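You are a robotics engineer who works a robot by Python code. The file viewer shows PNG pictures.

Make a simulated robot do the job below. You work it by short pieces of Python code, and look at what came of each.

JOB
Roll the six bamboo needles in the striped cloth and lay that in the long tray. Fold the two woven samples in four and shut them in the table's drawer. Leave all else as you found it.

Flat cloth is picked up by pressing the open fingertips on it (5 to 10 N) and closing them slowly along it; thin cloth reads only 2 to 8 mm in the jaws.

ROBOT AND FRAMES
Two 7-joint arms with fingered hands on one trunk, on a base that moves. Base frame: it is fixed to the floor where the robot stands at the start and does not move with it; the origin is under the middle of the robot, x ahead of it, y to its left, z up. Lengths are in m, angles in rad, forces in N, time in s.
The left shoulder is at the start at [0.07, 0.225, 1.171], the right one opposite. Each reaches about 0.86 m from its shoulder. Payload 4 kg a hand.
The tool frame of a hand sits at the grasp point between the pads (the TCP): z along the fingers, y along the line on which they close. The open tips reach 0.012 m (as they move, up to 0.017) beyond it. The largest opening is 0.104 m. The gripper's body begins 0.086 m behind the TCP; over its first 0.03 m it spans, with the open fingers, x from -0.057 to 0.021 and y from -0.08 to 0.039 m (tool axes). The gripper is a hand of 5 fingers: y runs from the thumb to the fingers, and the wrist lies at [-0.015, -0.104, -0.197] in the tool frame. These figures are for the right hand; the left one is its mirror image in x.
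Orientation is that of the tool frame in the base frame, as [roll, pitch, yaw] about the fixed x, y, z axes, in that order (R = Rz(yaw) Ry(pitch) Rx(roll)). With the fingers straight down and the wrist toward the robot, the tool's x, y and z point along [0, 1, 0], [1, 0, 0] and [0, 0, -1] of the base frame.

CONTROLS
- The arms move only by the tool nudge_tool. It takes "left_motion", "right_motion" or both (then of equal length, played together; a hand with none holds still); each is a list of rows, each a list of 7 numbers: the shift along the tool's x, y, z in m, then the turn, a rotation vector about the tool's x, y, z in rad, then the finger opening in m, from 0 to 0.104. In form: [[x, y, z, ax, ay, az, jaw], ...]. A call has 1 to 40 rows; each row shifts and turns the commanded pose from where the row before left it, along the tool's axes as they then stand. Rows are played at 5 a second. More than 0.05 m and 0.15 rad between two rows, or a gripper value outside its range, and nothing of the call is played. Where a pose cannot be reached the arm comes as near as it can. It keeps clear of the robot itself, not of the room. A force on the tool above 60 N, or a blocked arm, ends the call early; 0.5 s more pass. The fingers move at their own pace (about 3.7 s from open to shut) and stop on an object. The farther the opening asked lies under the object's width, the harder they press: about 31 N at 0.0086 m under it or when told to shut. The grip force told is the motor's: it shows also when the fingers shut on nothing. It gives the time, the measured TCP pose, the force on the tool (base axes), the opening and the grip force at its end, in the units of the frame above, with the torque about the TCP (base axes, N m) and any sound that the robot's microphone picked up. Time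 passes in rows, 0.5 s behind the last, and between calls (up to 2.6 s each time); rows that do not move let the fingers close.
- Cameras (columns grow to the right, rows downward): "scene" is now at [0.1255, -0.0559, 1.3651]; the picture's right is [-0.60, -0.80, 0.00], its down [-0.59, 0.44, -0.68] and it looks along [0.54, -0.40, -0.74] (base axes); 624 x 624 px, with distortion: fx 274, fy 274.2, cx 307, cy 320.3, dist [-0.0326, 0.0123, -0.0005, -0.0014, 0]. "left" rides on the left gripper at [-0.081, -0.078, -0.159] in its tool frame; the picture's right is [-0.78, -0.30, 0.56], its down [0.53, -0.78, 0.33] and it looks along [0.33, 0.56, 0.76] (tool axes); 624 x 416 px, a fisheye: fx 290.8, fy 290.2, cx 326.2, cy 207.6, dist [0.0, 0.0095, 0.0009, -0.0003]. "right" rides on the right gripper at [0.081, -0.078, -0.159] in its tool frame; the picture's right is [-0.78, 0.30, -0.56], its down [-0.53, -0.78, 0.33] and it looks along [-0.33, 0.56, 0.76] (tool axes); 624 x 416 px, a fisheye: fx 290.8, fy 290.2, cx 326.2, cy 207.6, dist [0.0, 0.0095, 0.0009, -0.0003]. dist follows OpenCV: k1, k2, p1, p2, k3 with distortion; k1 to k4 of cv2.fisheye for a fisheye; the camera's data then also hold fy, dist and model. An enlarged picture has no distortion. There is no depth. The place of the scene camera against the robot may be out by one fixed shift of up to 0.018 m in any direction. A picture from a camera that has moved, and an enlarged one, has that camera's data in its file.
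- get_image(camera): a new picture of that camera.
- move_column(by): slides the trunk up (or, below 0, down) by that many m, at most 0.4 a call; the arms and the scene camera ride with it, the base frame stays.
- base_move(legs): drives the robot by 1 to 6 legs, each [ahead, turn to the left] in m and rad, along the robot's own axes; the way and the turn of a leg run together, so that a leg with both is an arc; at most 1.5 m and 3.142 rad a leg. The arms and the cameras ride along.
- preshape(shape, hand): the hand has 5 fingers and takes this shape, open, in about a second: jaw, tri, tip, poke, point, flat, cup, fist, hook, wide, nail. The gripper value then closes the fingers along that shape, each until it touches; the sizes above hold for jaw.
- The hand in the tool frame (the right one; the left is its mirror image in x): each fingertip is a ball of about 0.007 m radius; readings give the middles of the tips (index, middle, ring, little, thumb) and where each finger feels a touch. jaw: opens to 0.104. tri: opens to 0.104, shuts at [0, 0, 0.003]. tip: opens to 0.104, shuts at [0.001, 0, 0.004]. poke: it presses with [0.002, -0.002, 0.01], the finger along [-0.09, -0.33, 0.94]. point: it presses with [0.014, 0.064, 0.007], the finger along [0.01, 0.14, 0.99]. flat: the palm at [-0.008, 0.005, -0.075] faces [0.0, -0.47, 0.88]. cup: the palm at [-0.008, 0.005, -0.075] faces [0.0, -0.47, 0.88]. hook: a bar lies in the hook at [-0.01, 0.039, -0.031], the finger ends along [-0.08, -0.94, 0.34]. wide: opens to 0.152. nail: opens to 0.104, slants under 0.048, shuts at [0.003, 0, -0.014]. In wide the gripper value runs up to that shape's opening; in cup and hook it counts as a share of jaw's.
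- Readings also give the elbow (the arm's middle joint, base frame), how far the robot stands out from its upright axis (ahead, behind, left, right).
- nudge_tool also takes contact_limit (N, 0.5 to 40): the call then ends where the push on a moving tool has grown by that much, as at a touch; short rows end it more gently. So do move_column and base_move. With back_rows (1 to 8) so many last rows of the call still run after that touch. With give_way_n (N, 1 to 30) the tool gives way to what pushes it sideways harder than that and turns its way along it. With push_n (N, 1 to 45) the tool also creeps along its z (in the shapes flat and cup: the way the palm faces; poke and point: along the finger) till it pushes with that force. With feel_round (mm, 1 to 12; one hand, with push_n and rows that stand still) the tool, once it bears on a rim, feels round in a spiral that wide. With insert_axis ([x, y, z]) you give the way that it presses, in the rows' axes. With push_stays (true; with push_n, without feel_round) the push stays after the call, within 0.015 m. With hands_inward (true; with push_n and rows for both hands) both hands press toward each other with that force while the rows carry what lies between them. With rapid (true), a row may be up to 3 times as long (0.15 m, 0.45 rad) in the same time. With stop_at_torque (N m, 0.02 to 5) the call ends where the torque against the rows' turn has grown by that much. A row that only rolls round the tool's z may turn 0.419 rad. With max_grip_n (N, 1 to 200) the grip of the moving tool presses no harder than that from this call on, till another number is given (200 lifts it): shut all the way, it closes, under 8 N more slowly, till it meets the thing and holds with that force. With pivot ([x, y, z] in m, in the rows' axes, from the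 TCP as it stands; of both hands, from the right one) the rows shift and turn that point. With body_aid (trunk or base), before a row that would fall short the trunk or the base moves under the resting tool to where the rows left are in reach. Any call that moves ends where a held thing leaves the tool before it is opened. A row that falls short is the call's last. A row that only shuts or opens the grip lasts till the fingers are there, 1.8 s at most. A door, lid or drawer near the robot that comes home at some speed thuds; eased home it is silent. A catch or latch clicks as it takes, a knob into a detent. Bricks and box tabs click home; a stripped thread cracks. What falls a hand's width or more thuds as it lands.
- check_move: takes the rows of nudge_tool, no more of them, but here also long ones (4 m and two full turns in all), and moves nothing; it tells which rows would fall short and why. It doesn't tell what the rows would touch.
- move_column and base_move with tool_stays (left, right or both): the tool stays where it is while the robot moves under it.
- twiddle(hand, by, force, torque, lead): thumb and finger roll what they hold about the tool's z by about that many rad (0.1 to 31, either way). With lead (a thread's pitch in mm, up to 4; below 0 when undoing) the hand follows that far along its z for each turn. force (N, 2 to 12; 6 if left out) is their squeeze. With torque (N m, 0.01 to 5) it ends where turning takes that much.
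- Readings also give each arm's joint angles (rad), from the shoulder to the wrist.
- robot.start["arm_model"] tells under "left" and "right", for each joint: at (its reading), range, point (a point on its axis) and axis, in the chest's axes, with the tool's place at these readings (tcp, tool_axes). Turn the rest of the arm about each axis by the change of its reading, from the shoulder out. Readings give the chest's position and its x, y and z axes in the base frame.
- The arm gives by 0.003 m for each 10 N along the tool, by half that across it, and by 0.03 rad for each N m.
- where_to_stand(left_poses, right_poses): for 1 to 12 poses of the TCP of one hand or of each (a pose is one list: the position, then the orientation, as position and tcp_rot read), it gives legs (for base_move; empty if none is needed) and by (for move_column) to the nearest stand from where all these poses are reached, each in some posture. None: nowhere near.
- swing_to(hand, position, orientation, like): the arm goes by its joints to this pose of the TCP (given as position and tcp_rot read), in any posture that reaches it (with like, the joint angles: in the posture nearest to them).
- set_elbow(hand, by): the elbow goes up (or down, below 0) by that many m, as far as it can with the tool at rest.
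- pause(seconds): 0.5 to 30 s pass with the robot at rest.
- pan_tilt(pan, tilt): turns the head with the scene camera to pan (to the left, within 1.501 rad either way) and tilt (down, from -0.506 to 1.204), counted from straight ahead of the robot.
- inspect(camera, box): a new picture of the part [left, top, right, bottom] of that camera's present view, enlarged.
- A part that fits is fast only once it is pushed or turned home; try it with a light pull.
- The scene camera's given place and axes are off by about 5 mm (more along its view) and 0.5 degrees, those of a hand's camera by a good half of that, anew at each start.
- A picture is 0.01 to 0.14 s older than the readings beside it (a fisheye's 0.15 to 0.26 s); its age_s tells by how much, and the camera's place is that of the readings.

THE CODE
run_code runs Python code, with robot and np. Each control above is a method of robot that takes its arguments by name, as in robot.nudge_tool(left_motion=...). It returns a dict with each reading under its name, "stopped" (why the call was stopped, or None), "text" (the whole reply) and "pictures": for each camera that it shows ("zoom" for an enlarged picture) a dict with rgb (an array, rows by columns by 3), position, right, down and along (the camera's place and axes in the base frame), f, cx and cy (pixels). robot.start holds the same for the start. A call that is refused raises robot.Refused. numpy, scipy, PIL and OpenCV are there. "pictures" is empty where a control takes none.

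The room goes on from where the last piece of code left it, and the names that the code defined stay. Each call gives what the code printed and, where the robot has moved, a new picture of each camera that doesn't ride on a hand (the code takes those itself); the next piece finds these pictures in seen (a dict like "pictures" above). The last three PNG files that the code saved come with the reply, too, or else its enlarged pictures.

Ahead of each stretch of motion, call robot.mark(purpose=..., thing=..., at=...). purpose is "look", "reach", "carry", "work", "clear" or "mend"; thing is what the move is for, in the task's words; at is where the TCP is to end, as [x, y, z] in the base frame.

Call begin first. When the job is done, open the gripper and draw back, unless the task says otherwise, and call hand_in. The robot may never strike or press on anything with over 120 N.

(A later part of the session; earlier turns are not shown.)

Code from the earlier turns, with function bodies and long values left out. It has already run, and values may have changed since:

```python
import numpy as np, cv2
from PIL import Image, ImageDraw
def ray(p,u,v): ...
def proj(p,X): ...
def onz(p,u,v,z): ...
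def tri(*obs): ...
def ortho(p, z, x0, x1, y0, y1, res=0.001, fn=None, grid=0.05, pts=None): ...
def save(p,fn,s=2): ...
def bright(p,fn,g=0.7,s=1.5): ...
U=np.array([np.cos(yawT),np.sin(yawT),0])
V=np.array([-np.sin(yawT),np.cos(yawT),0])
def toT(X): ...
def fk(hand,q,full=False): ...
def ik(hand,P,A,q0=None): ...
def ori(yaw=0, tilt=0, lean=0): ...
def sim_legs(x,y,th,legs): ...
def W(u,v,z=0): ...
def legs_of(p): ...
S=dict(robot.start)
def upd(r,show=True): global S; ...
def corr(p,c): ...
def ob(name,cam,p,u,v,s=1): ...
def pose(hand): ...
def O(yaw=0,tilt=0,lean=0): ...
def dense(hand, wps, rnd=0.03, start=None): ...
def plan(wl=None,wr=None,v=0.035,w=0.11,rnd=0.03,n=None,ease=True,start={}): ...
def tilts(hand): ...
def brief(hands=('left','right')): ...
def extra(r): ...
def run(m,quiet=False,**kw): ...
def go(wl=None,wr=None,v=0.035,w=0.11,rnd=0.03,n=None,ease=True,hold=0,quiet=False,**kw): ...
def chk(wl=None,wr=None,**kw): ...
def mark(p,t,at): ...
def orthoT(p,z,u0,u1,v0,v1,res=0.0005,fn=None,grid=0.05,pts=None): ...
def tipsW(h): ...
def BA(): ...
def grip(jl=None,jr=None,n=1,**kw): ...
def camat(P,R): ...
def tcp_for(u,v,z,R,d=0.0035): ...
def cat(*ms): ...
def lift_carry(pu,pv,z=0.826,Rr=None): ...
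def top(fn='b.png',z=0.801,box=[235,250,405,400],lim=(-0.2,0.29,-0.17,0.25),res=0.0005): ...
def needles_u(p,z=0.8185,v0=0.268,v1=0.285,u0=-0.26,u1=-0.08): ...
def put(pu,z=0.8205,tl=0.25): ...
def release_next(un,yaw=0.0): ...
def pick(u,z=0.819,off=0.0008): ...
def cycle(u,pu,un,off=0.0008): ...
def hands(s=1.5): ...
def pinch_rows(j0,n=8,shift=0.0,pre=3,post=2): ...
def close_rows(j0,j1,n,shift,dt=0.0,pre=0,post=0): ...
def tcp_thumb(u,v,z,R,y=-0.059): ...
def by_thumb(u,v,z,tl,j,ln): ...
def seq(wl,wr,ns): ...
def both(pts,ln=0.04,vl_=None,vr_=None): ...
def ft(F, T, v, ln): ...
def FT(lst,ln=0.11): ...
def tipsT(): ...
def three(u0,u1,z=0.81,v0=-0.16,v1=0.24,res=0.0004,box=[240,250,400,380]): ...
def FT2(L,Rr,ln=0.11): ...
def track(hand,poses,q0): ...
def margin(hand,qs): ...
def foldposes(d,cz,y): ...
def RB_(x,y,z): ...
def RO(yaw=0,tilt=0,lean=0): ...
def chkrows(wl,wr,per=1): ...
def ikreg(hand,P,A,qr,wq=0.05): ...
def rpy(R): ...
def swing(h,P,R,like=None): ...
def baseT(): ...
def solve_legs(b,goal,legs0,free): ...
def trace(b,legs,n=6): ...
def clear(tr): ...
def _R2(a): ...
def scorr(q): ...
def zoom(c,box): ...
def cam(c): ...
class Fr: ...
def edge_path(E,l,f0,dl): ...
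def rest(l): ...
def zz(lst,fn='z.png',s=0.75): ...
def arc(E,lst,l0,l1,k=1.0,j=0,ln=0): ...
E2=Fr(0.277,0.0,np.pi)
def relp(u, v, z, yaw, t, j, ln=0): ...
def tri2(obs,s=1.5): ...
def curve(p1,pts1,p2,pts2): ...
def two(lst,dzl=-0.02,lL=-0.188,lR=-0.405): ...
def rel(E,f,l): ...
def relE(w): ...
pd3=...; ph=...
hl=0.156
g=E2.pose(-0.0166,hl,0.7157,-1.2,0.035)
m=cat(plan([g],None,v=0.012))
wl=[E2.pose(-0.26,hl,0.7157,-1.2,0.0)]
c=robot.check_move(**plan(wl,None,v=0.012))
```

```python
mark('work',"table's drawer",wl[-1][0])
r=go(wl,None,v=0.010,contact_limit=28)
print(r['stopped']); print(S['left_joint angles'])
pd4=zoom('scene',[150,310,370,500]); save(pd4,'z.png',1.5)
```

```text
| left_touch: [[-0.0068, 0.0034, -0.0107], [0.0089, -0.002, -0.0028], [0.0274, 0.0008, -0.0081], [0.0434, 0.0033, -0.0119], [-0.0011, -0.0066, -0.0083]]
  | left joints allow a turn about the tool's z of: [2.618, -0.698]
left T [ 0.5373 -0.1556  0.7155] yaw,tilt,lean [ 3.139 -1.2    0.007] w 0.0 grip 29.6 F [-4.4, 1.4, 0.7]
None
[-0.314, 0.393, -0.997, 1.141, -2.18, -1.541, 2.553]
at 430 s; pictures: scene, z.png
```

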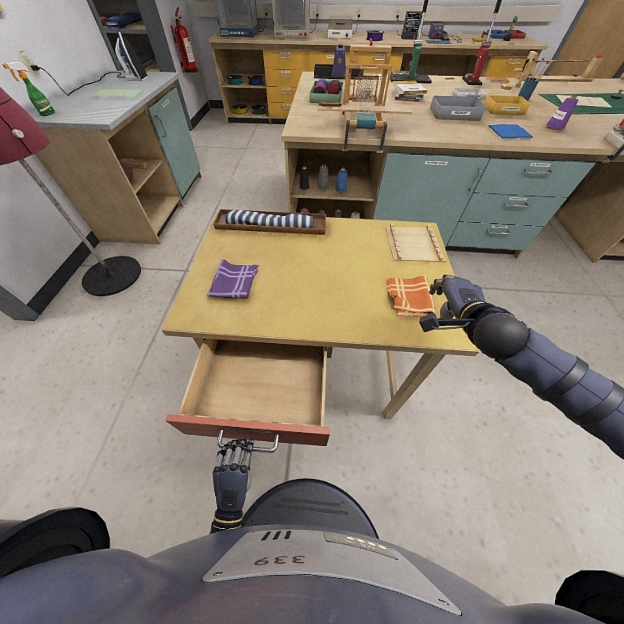

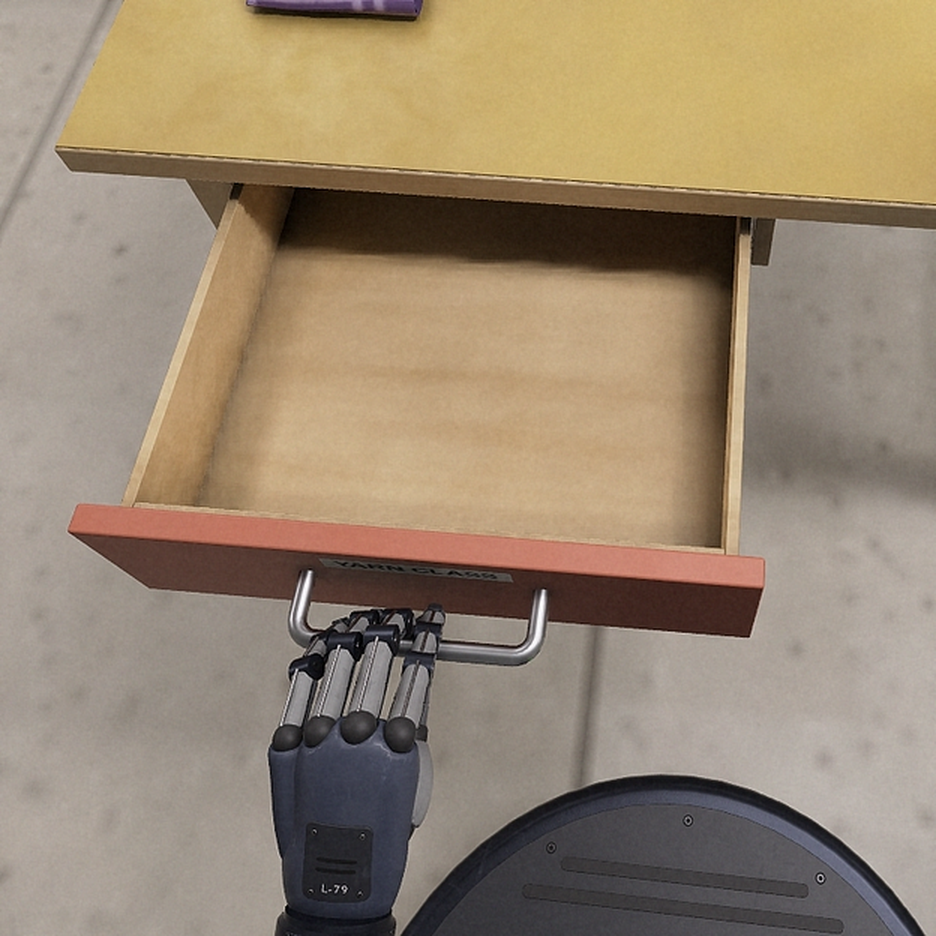

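```python
def onplane(p,x,y,axis,val,s=1.5):
    o,d=ray(p,x/s,y/s); o=toT(o); d=np.array([d@np.array(U),d@np.array(V),d[2]]); return o+d*(val-o[axis])/d[axis]
print('front top',onplane(pd4,68,531,0,0.51).round(3),onplane(pd4,764,590,0,0.51).round(3),'bottom',onplane(pd4,150,587,0,0.51).round(3),onplane(pd4,750,636,0,0.51).round(3))
for z in (0.75,0.76):
    print(z,[onplane(pd4,x,y,2,z).round(3) for x,y in ((135,503),(243,186),(724,548),(738,217))])
    vl_=onplane(pd4,135,503,2,z)[1]
    print('floor',[onplane(pd4,x,y,1,vl_).round(3) for x,y in ((197,505),(235,375),(280,240))])
A=np.array(E2.ortho(zoom('scene',E2.box(-0.02,0.32,0.17,0.40)),0.808,-0.02,0.32,0.17,0.40,0.0005))
B=np.array(E2.ortho(zoom('scene',E2.box(-0.02,0.32,-0.39,-0.16)),0.808,-0.02,0.32,-0.39,-0.16,0.0005))
Image.fromarray(np.concatenate([A,B[:A.shape[0]]],1)).save('a.png')
I=zz([('right',[150,150,400,400])])
```

```text
front top [ 0.51  -0.366  0.759] [0.51  0.034 0.751] bottom [ 0.51  -0.364  0.631] [0.51  0.034 0.63 ]
0.75 [array([ 0.489, -0.337,  0.75 ]), array([ 0.268, -0.338,  0.75 ]), array([0.489, 0.01 , 0.75 ]), array([0.267, 0.01 , 0.75 ])]
floor [array([ 0.464, -0.337,  0.662]), array([ 0.374, -0.337,  0.667]), array([ 0.262, -0.337,  0.662])]
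0.76 [array([ 0.492, -0.332,  0.76 ]), array([ 0.274, -0.333,  0.76 ]), array([0.491, 0.01 , 0.76 ]), array([0.273, 0.01 , 0.76 ])]
floor [array([ 0.467, -0.332,  0.674]), array([ 0.378, -0.332,  0.678]), array([ 0.268, -0.332,  0.673])]
at 430 s; pictures: a.png, z.png
```

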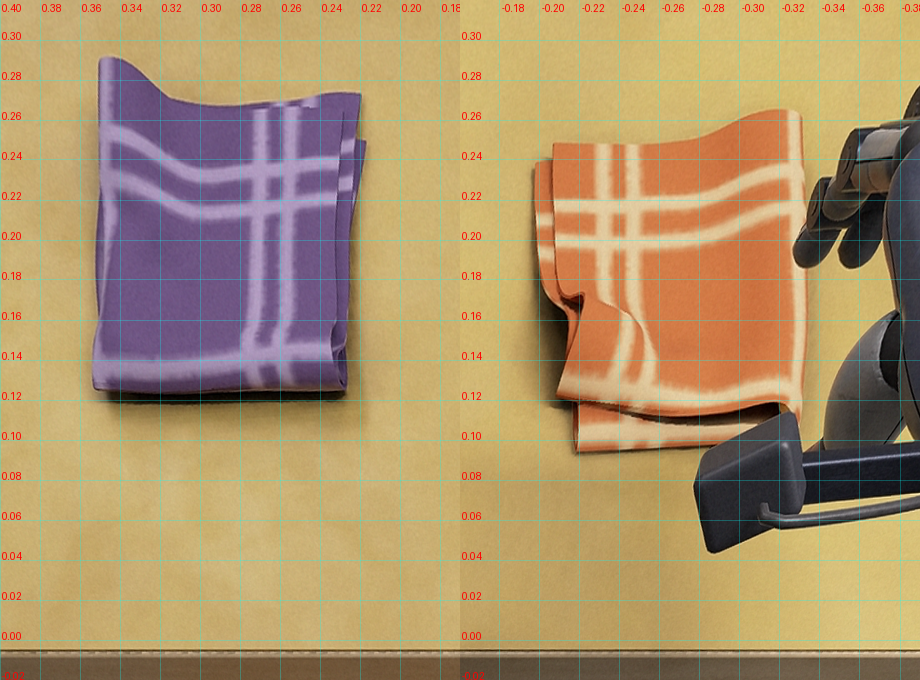

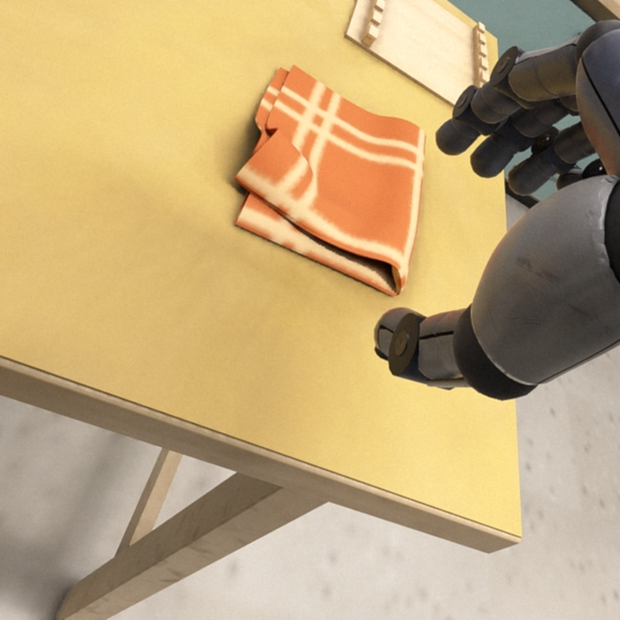

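```python
lP,lO=0.280,-0.262
fP,fO=0.158,0.138
rel_=plan([E2.pose(-0.26,hl,0.7157,-1.2,0.03)],None,n=4,ease=False)
wl=[E2.pose(-0.292,hl+0.005,0.727,-1.2,0.035),E2.pose(-0.292,0.23,0.82,-0.95,0.05),E2.pose(-0.08,0.27,0.89,-0.35,0.075),E2.ft((fP,0.86),(fP-0.093,0.866),lP),E2.ft((fP,0.828),(fP-0.093,0.836),lP)]
P0,R0_=pose('right')
wr=[(P0,R0_,0.06),(P0,R0_,0.06),E2.pose(0.06,lO,0.90,-0.2,0.075),E2.ft((fO,0.86),(fO-0.093,0.866),lO),E2.ft((fO,0.826),(fO-0.093,0.834),lO)]
c=robot.check_move(**plan(wl,wr,v=0.03,rnd=0.03)); print(c['text'][:300])
if c['text'].startswith('every'):
    mark('clear',"table's drawer",wl[0][0])
    r=run(rel_,quiet=True); print(S['left_width'])
    mark('reach','the two woven samples',wl[-1][0])
    r=go(wl,wr,v=0.03,rnd=0.03)
    E2.tips(); print(S['left_joint angles'],S['right_joint angles'])
    a,b_=hands(1.5)
```

```text
every row is in reach
left fingertips at the last pose, as now bent (base frame): [[0.845, -0.666, 0.831], [0.847, -0.683, 0.836], [0.84, -0.698, 0.836], [0.831, -0.713, 0.846], [0.853, -0.673, 0.834]]
right fingertips at the last pose, as now bent (base frame): [[0.925, -0.139, 0.827], [0.928, -0.1
0.0325
  | left joints allow a turn about the tool's z of: [1.222, -1.745]
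  | right joints allow a turn about the tool's z of: [1.745, -1.396]
left T [ 0.1649 -0.2814  0.8361] yaw,tilt,lean [-3.141  0.072 -0.003] w 0.0791 grip 0.0 F [0.1, 0.6, 1.3]
right T [0.1845 0.2611 0.8328] yaw,tilt,lean [-3.141  0.075 -0.002] w 0.0791 grip 0.1 F [-0.4, 0.2, 0.4]
left [[0.1574, 0.2751, 0.8287], [0.1581, 0.2926, 0.8288], [0.1577, 0.3099, 0.8321], [0.0653, 0.2816, 0.8371]]
right [[0.1382, -0.2557, 0.8249], [0.1383, -0.2721, 0.8253], [0.1401, -0.2898, 0.8289], [0.0452, -0.2614, 0.834]]
[0.773, 0.667, -0.855, 1.274, 0.7, -1.004, 0.494] [0.785, 0.621, -0.934, 1.351, 0.634, -1.047, 0.611]
at 437 s; pictures: scene, h.png
```

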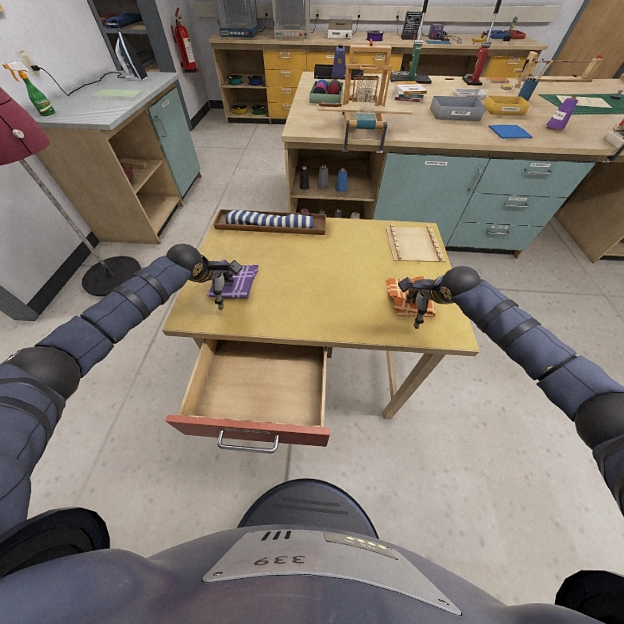

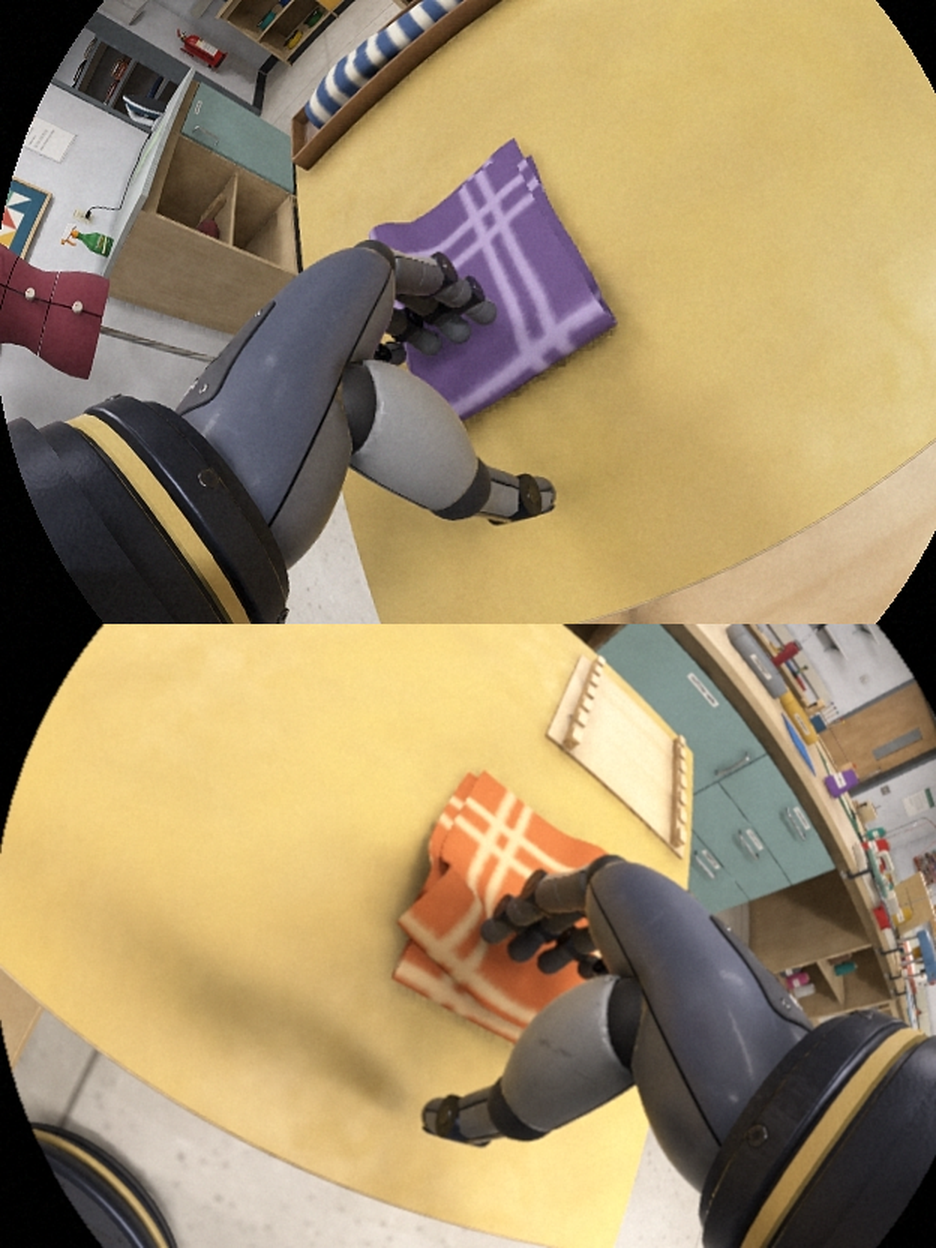

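```python
zP,zO=0.8110,0.8095
wl=[E2.ft((fP-0.002,zP),(fP-0.095,0.820),lP),E2.ft((0.078,zP),(-0.018,0.818),lP-0.008),E2.ft((0.042,zP),(-0.022,0.783),lP-0.012)]
wr=[E2.ft((fO-0.005,zO),(fO-0.098,0.819),lO),E2.ft((0.078,zO),(-0.018,0.817),lO+0.008),E2.ft((0.042,zO),(-0.022,0.782),lO+0.012)]
m=seq(wl,wr,[4,9,8])
c=robot.check_move(**m); print(c['text'][:100])
mark('work','the two woven samples',E2.P(-0.01,lP-0.012,0.805))
if c['text'].startswith('every'):
    r=run(m,max_grip_n=20)
E2.tips()
a,b_=hands(1.5)
A=np.array(E2.ortho(zoom('scene',E2.box(-0.06,0.22,0.17,0.40)),0.808,-0.06,0.22,0.17,0.40,0.0005))
B=np.array(E2.ortho(zoom('scene',E2.box(-0.06,0.22,-0.39,-0.16)),0.808,-0.06,0.22,-0.39,-0.16,0.0005))
Image.fromarray(np.concatenate([A,B[:A.shape[0]]],1)).save('a.png')
```

```text
every row is in reach
left fingertips at the last pose, as now bent (base frame): [[0.906, -0.66, 0.
  | left joints allow a turn about the tool's z of: [5.411, -3.491]
  | right joints allow a turn about the tool's z of: [2.793, -5.585]
left T [ 0.269  -0.2673  0.7998] yaw,tilt,lean [ 3.141 -0.428 -0.002] w 0.0542 grip 0.1 F [-0.4, -0.5, 0.0]
right T [0.2694 0.2507 0.7995] yaw,tilt,lean [-3.138 -0.416  0.   ] w 0.0539 grip 0.1 F [-0.3, -0.5, -1.1]
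left [[0.0402, 0.2615, 0.8101], [0.0417, 0.2782, 0.811], [0.0396, 0.2952, 0.8137], [-0.0224, 0.2672, 0.7826]]
right [[0.0415, -0.2443, 0.8091], [0.0411, -0.2622, 0.8101], [0.0403, -0.2786, 0.8134], [-0.0232, -0.2503, 0.7826]]
at 442 s; pictures: scene, h.png, a.png
```

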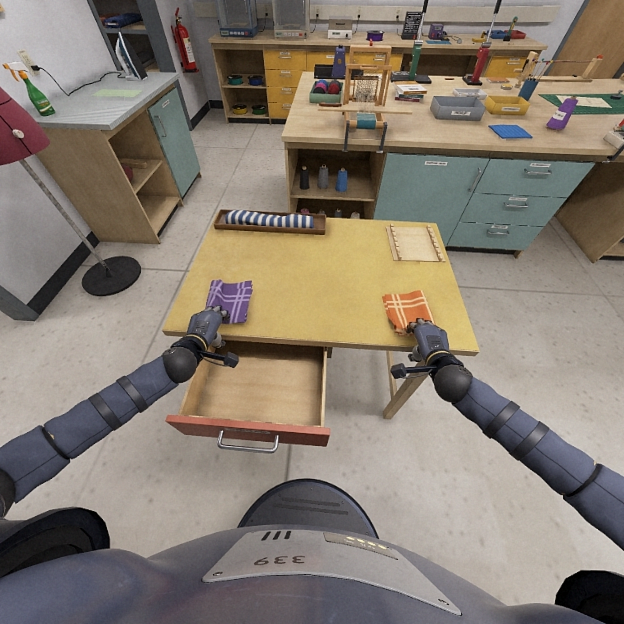

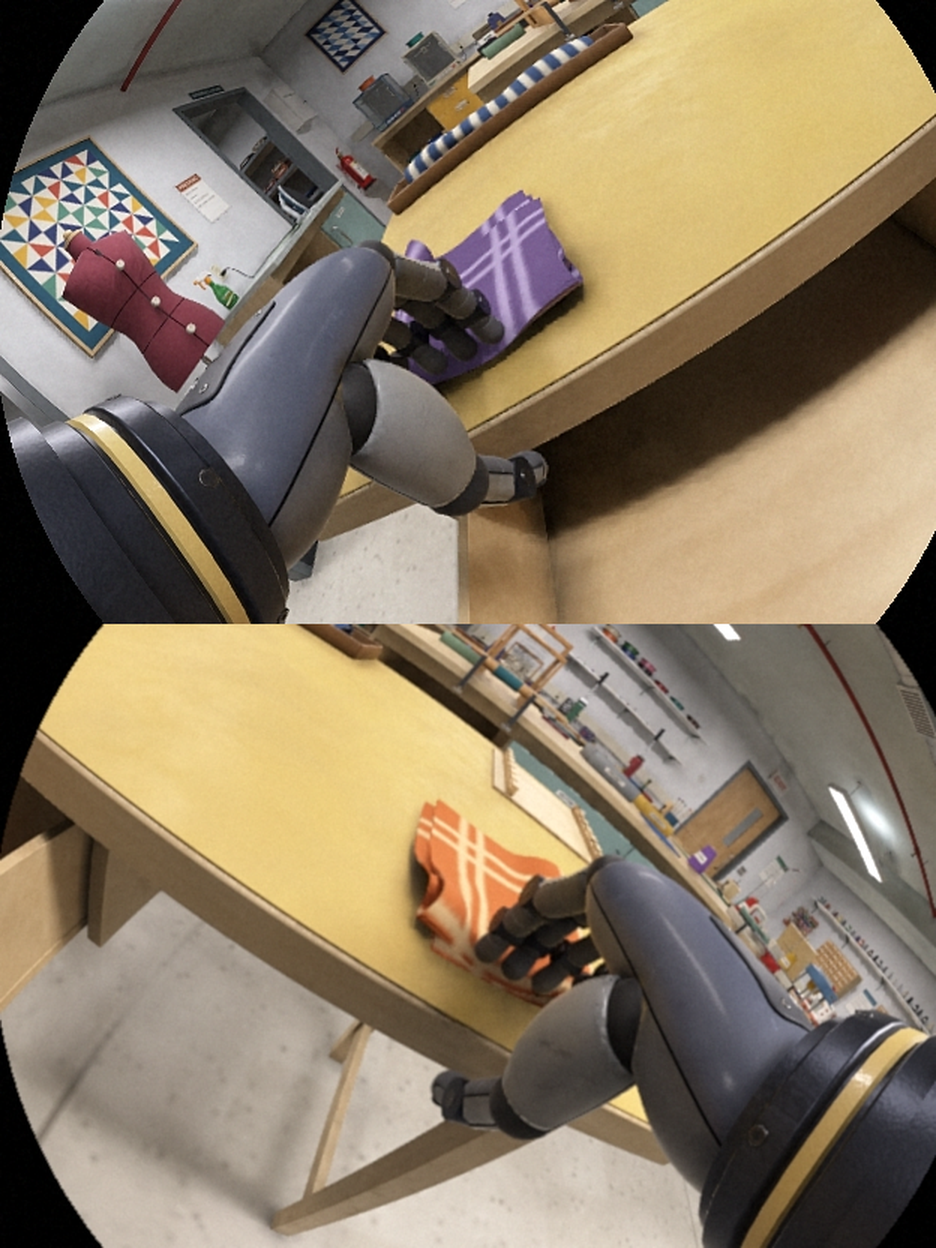

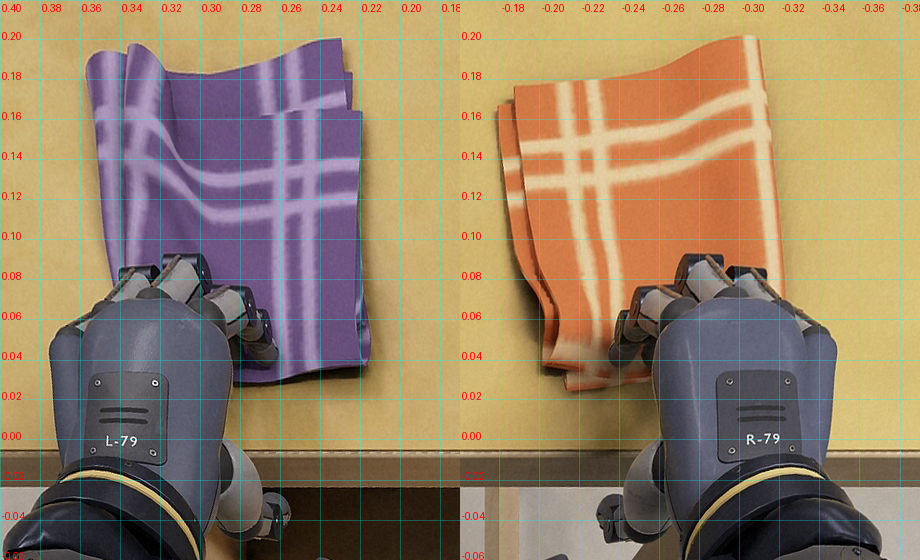

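```python
I=zz([('scene',[195,268,265,338]),('left',[255,110,405,260]),('scene',[375,280,445,350]),('right',[255,100,415,260])])
save(I[0],'a.png',1.5); save(I[1],'b.png',1.5)
```

```text
at 442 s; pictures: z.png, a.png, b.png
```

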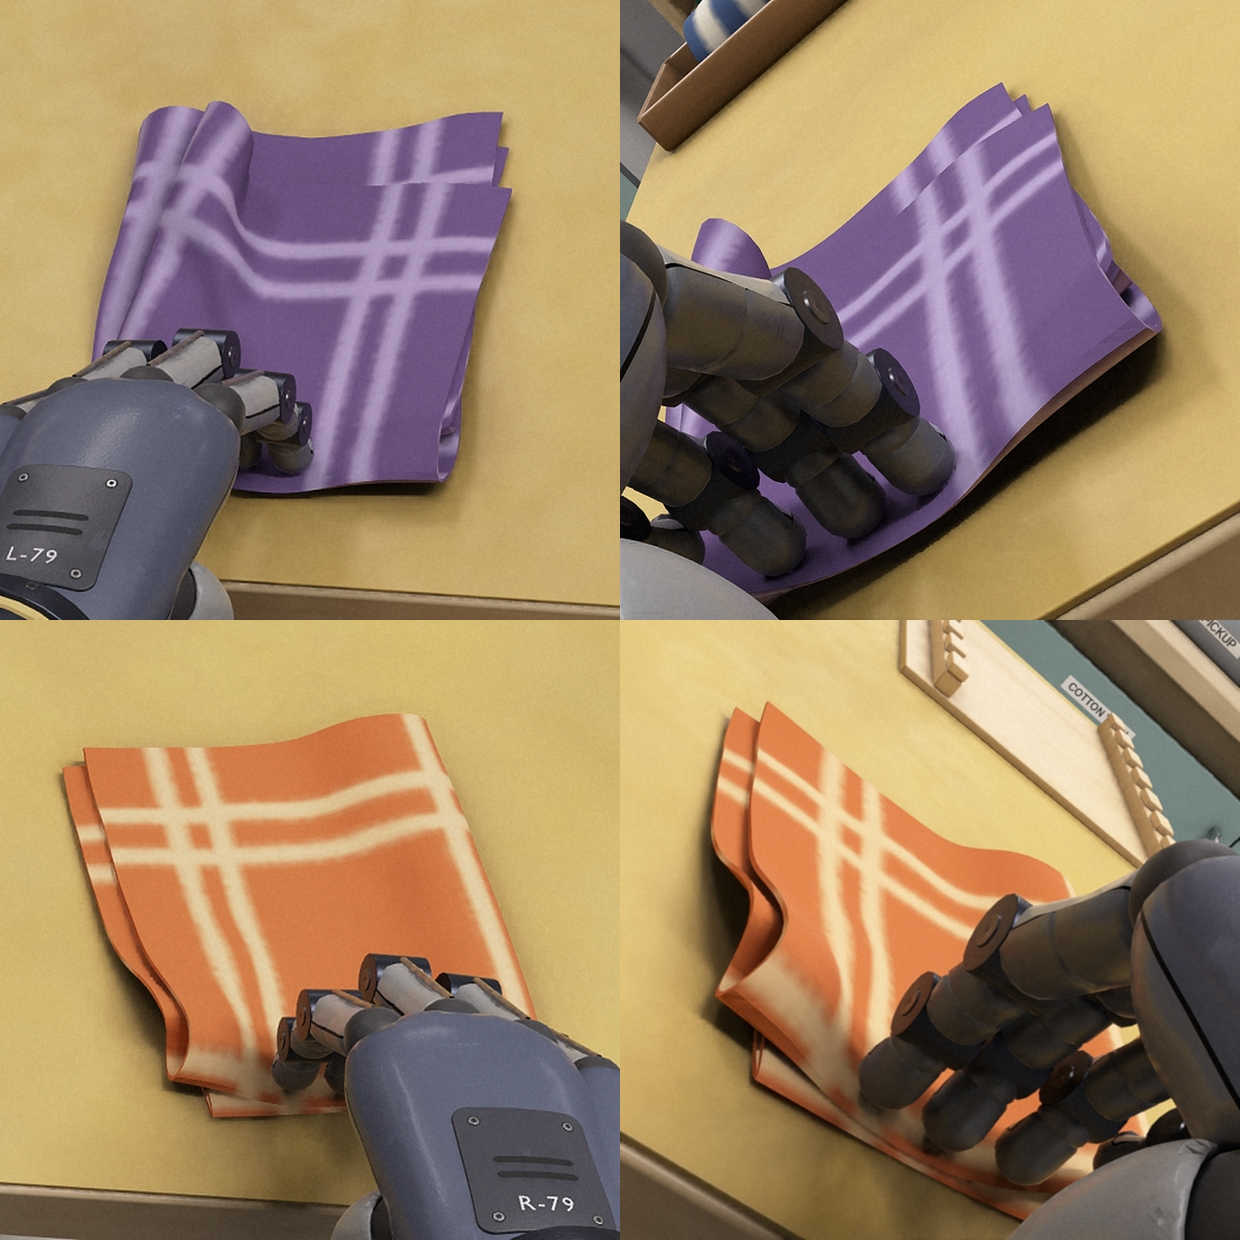

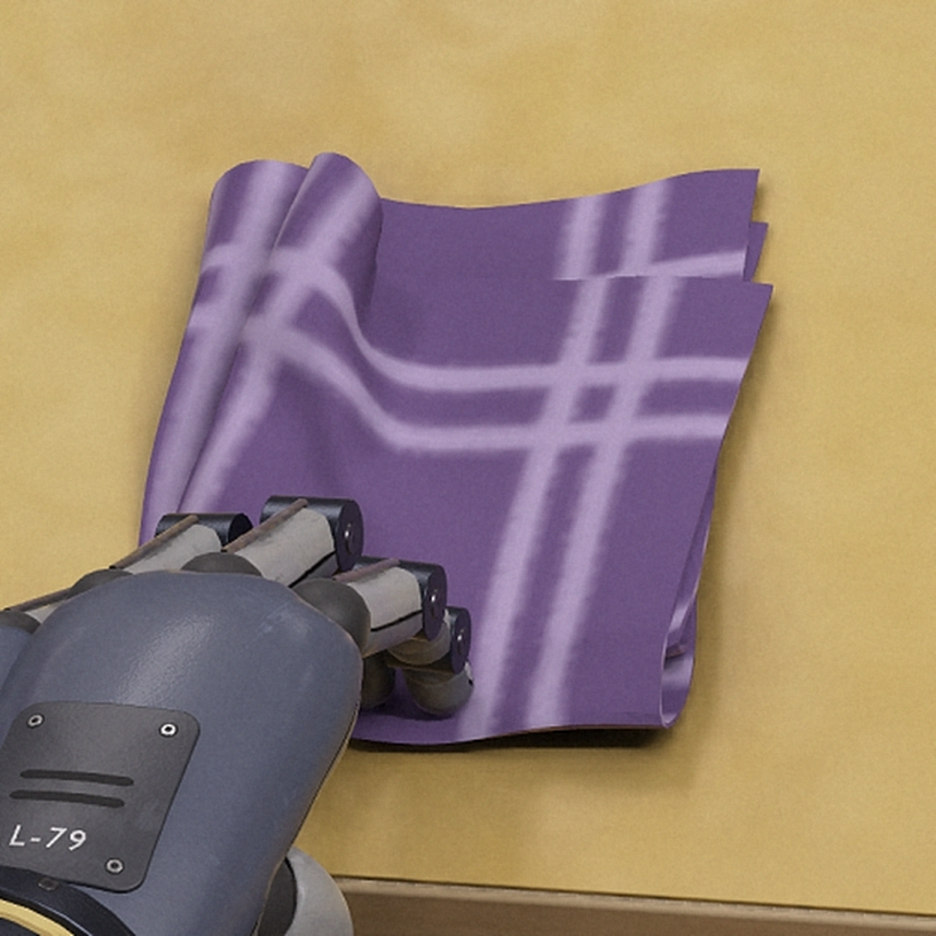

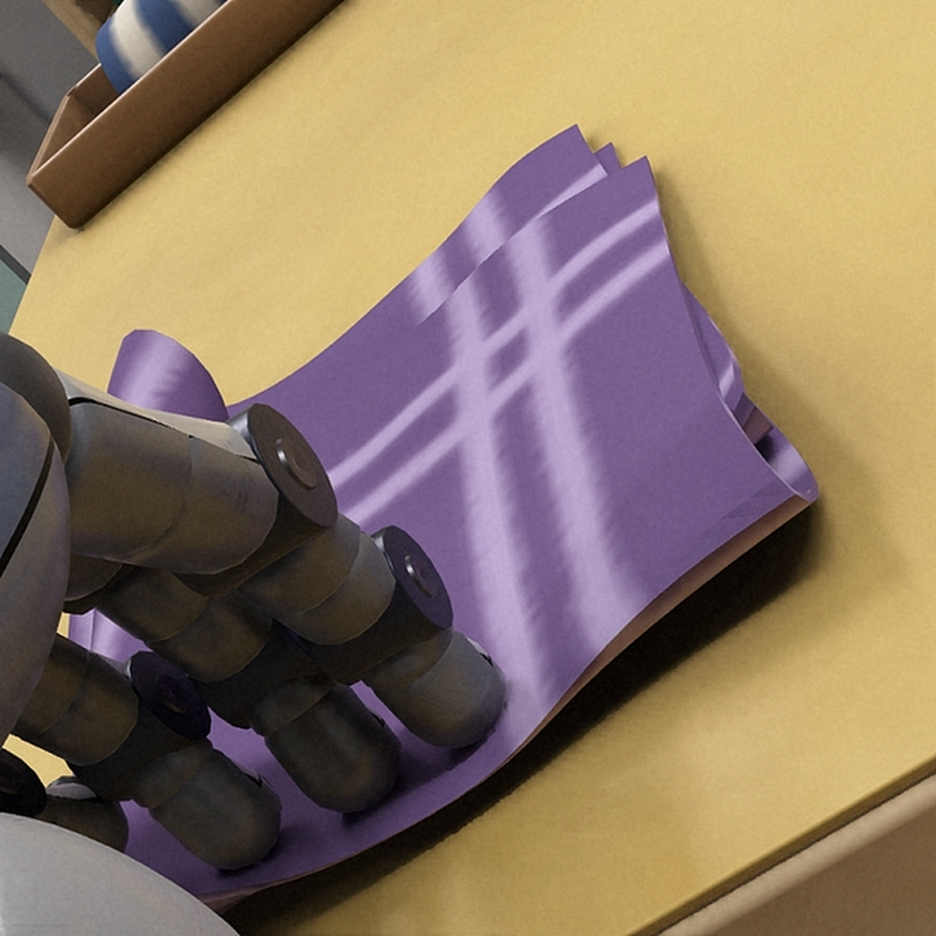

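```python
lS=0.250
wl=[E2.ft((0.046,0.826),(-0.024,0.806),0.266),E2.ft((0.075,0.828),(-0.016,0.826),0.256),E2.ft((0.105,0.8165),(0.012,0.826),lS),E2.ft((0.115,0.8135),(0.022,0.824),lS),E2.ft((0.142,0.8120),(0.049,0.823),lS-0.001)]
lO2=-0.252
wr=[E2.ft((0.043,0.824),(-0.023,0.797),lO2),E2.ft((0.062,0.822),(-0.020,0.792),lO2),E2.ft((0.064,0.812),(-0.019,0.784),lO2),E2.ft((0.064,0.8065),(-0.018,0.779),lO2),E2.ft((0.064,0.8065),(-0.018,0.779),lO2)]
m=seq(wl,wr,[3,6,3,2,7])
c=robot.check_move(**m); print(c['text'][:100])
mark('mend','purple woven sample',wl[-1][0])
if c['text'].startswith('every'):
    r=run(m,max_grip_n=20)
E2.tips()
def lookboth(f0=-0.06,f1=0.24):
    A=np.array(E2.ortho(zoom('scene',E2.box(f0,f1,0.17,0.40)),0.806,f0,f1,0.17,0.40,0.0005))
    B=np.array(E2.ortho(zoom('scene',E2.box(f0,f1,-0.39,-0.16)),0.806,f0,f1,-0.39,-0.16,0.0005))
    Image.fromarray(np.concatenate([A,B[:A.shape[0]]],1)).save('a.png')
lookboth()
I=zz([('left',[240,100,480,340]),('right',[220,100,420,300])])
```

```text
every row is in reach
left fingertips at the last pose, as now bent (base frame): [[0.833, -0.629, 0
  | left joints allow a turn about the tool's z of: [1.222, -1.745]
  | right joints allow a turn about the tool's z of: [3.316, -5.585]
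left T [ 0.1809 -0.2495  0.8215] yaw,tilt,lean [-3.136  0.109  0.003] w 0.0798 grip 0.1 F [0.8, -0.6, 0.5]
right T [0.2546 0.2518 0.7982] yaw,tilt,lean [ 3.137 -0.348  0.002] w 0.07 grip 0.1 F [1.1, 0.7, 2.2]
left [[0.1417, 0.2432, 0.8123], [0.141, 0.2604, 0.8123], [0.1418, 0.2777, 0.8161], [0.0494, 0.2487, 0.8234]]
right [[0.0634, -0.2463, 0.8088], [0.0637, -0.263, 0.8092], [0.0634, -0.2805, 0.8127], [-0.0181, -0.2513, 0.7808]]
at 446 s; pictures: scene, a.png, z.png
```

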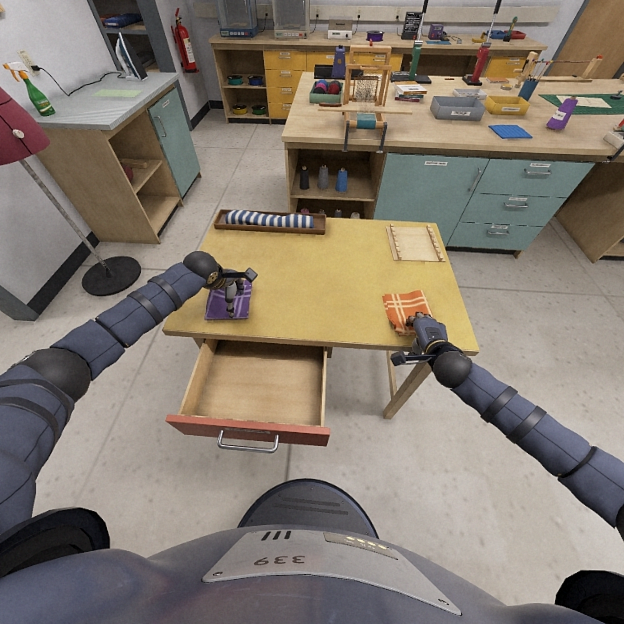

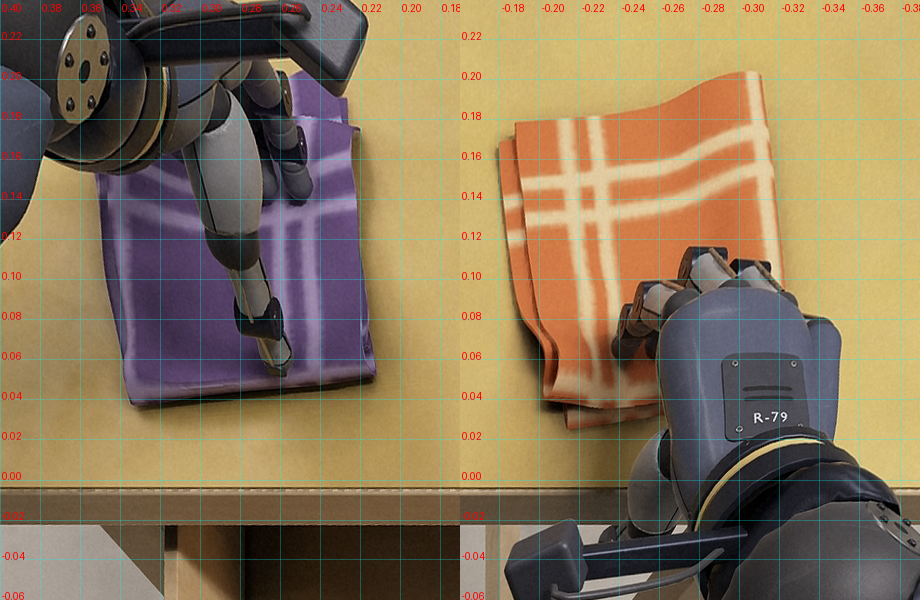

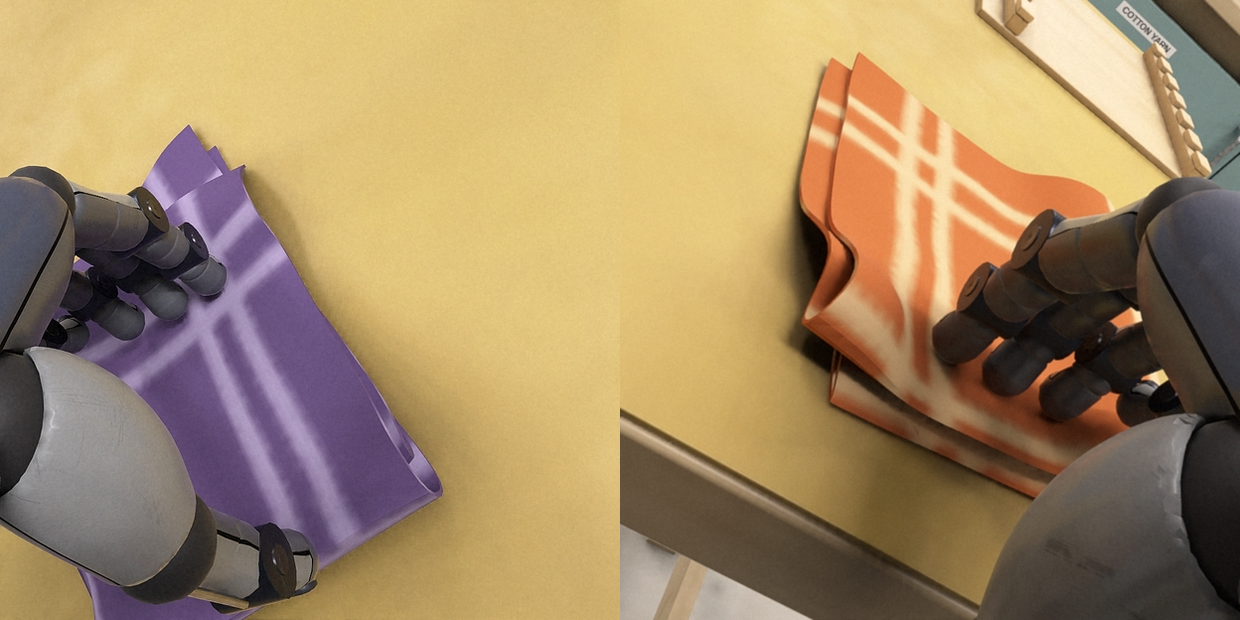

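```python
wl=[E2.ft((0.162,0.8122),(0.069,0.826),lS-0.001)]
r=run(seq(wl,None,[6]))
E2.tips(['left'])
lookboth()
I=zz([('left',[240,100,480,340])])
```

```text
| left joints allow a turn about the tool's z of: [1.047, -1.396]
left T [ 0.1606 -0.2495  0.8224] yaw,tilt,lean [3.136 0.133 0.   ] w 0.0784 grip 0.0 F [0.4, -0.1, -0.1]
left [[0.1632, 0.2435, 0.8129], [0.1612, 0.2598, 0.8121], [0.1633, 0.2775, 0.8162], [0.0698, 0.2492, 0.8254]]
at 448 s; pictures: scene, a.png, z.png
```

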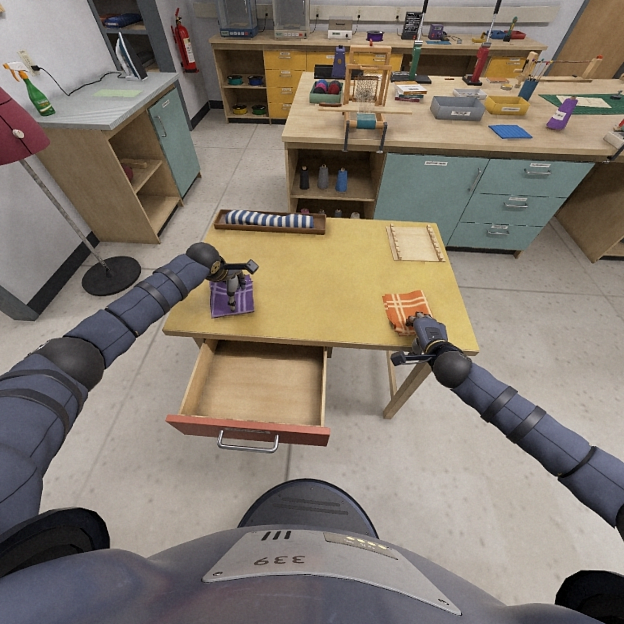

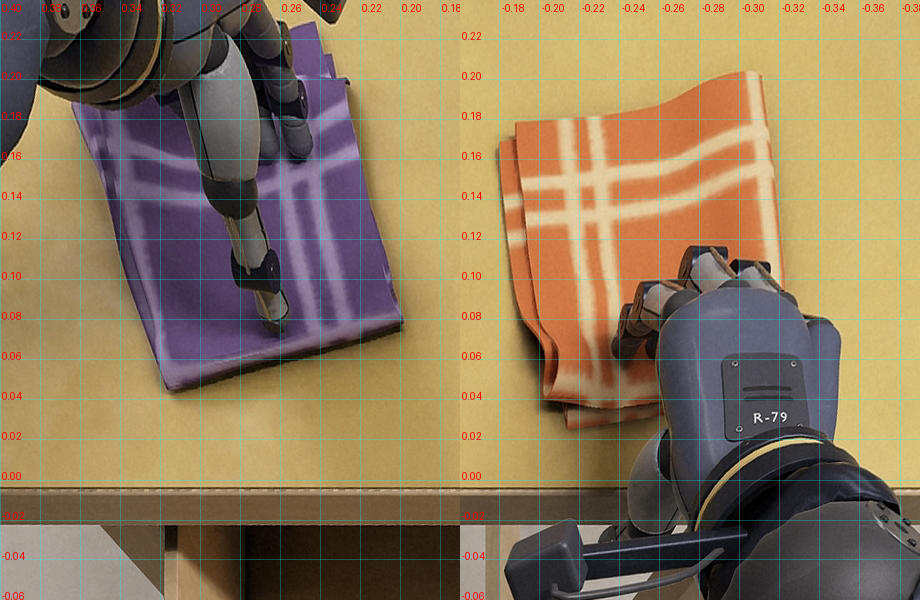

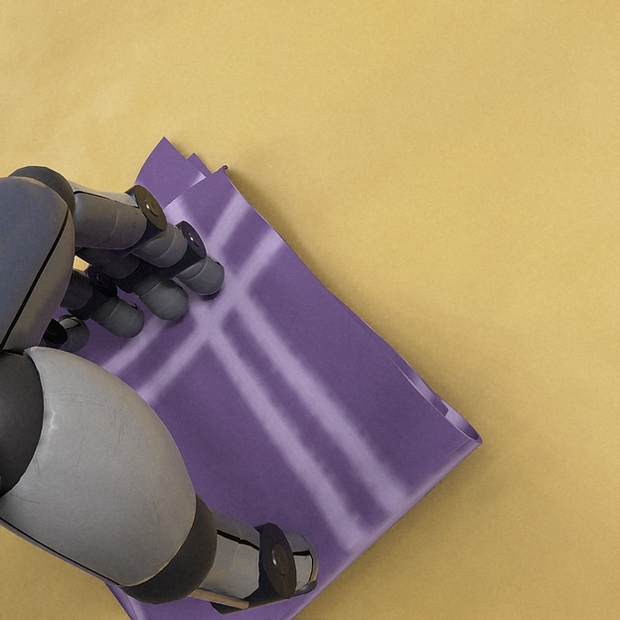

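```python
def fty(F,T,l,dy):
    t=toT(E2.P(F[0],l,0)); E=Fr(t[0],t[1],np.pi+dy); return E.ft((0,F[1]),(T[0]-F[0],T[1]),0)
zP=0.8078; zO=0.8065
wl=[fty((0.160,0.828),(0.068,0.842),0.250,0.05),fty((0.103,0.828),(0.011,0.838),0.262,0.2),fty((0.101,zP),(0.009,0.822),0.262,0.2)]
m=seq(wl,None,[2,5,4])
c=robot.check_move(**m); print(c['text'][:100])
mark('reach','purple woven sample',wl[-1][0])
r=run(m); E2.tips(['left'])
wl=[fty((0.072,zP),(-0.021,0.816),0.258,0.1),fty((0.042,zP),(-0.021,0.782),0.255,0.0),fty((0.020,zP),(-0.016,0.782),0.255,0)]
wr=[E2.ft((0.054,zO),(-0.018,0.779),lO2),E2.ft((0.038,zO),(-0.017,0.780),lO2),E2.ft((0.020,zO),(-0.016,0.781),lO2)]
m=seq(wl,wr,[4,7,5])
c=robot.check_move(**m); print(c['text'][:100])
mark('work','the two woven samples',E2.P(-0.01,0.255,0.805))
if c['text'].startswith('every'):
    r=run(m,max_grip_n=20)
E2.tips()
lookboth()
I=zz([('left',[240,140,440,340]),('right',[200,140,400,340])])
```

```text
every row is in reach
left fingertips at the last pose, as now bent (base frame): [[0.857, -0.645, 0
  | left joints allow a turn about the tool's z of: [1.745, -1.745]
left T [ 0.2198 -0.2523  0.8203] yaw,tilt,lean [-2.936  0.137  0.004] w 0.0794 grip 0.0 F [2.0, -0.1, 5.9]
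left [[0.1018, 0.2549, 0.81], [0.0988, 0.2718, 0.8099], [0.0962, 0.2888, 0.8143], [0.0117, 0.2422, 0.8235]]
every row is in reach
left fingertips at the last pose, as now bent (base frame): [[0.923, -0.65, 0.
  | right_touch: [-, -, -, -, [0.0017, -0.0082, 0.0062]]
  | left joints allow a turn about the tool's z of: [5.236, -1.92]
  | right joints allow a turn about the tool's z of: [1.745, -5.236]
left T [ 0.2766 -0.2545  0.7979] yaw,tilt,lean [ 3.141 -0.643 -0.001] w 0.0322 grip 0.0 F [-2.8, -0.9, 5.2]
right T [0.2761 0.2517 0.7974] yaw,tilt,lean [ 3.141 -0.636  0.001] w 0.0308 grip 5.7 F [-2.0, 0.6, 4.9]
left [[0.0233, 0.2486, 0.8095], [0.0235, 0.2658, 0.8103], [0.0178, 0.2811, 0.8102], [-0.0144, 0.2549, 0.7827]]
right [[0.0213, -0.2455, 0.8071], [0.0224, -0.2623, 0.8093], [0.0178, -0.2803, 0.8082], [-0.0108, -0.2507, 0.7882]]
at 455 s; pictures: scene, a.png, z.png
```

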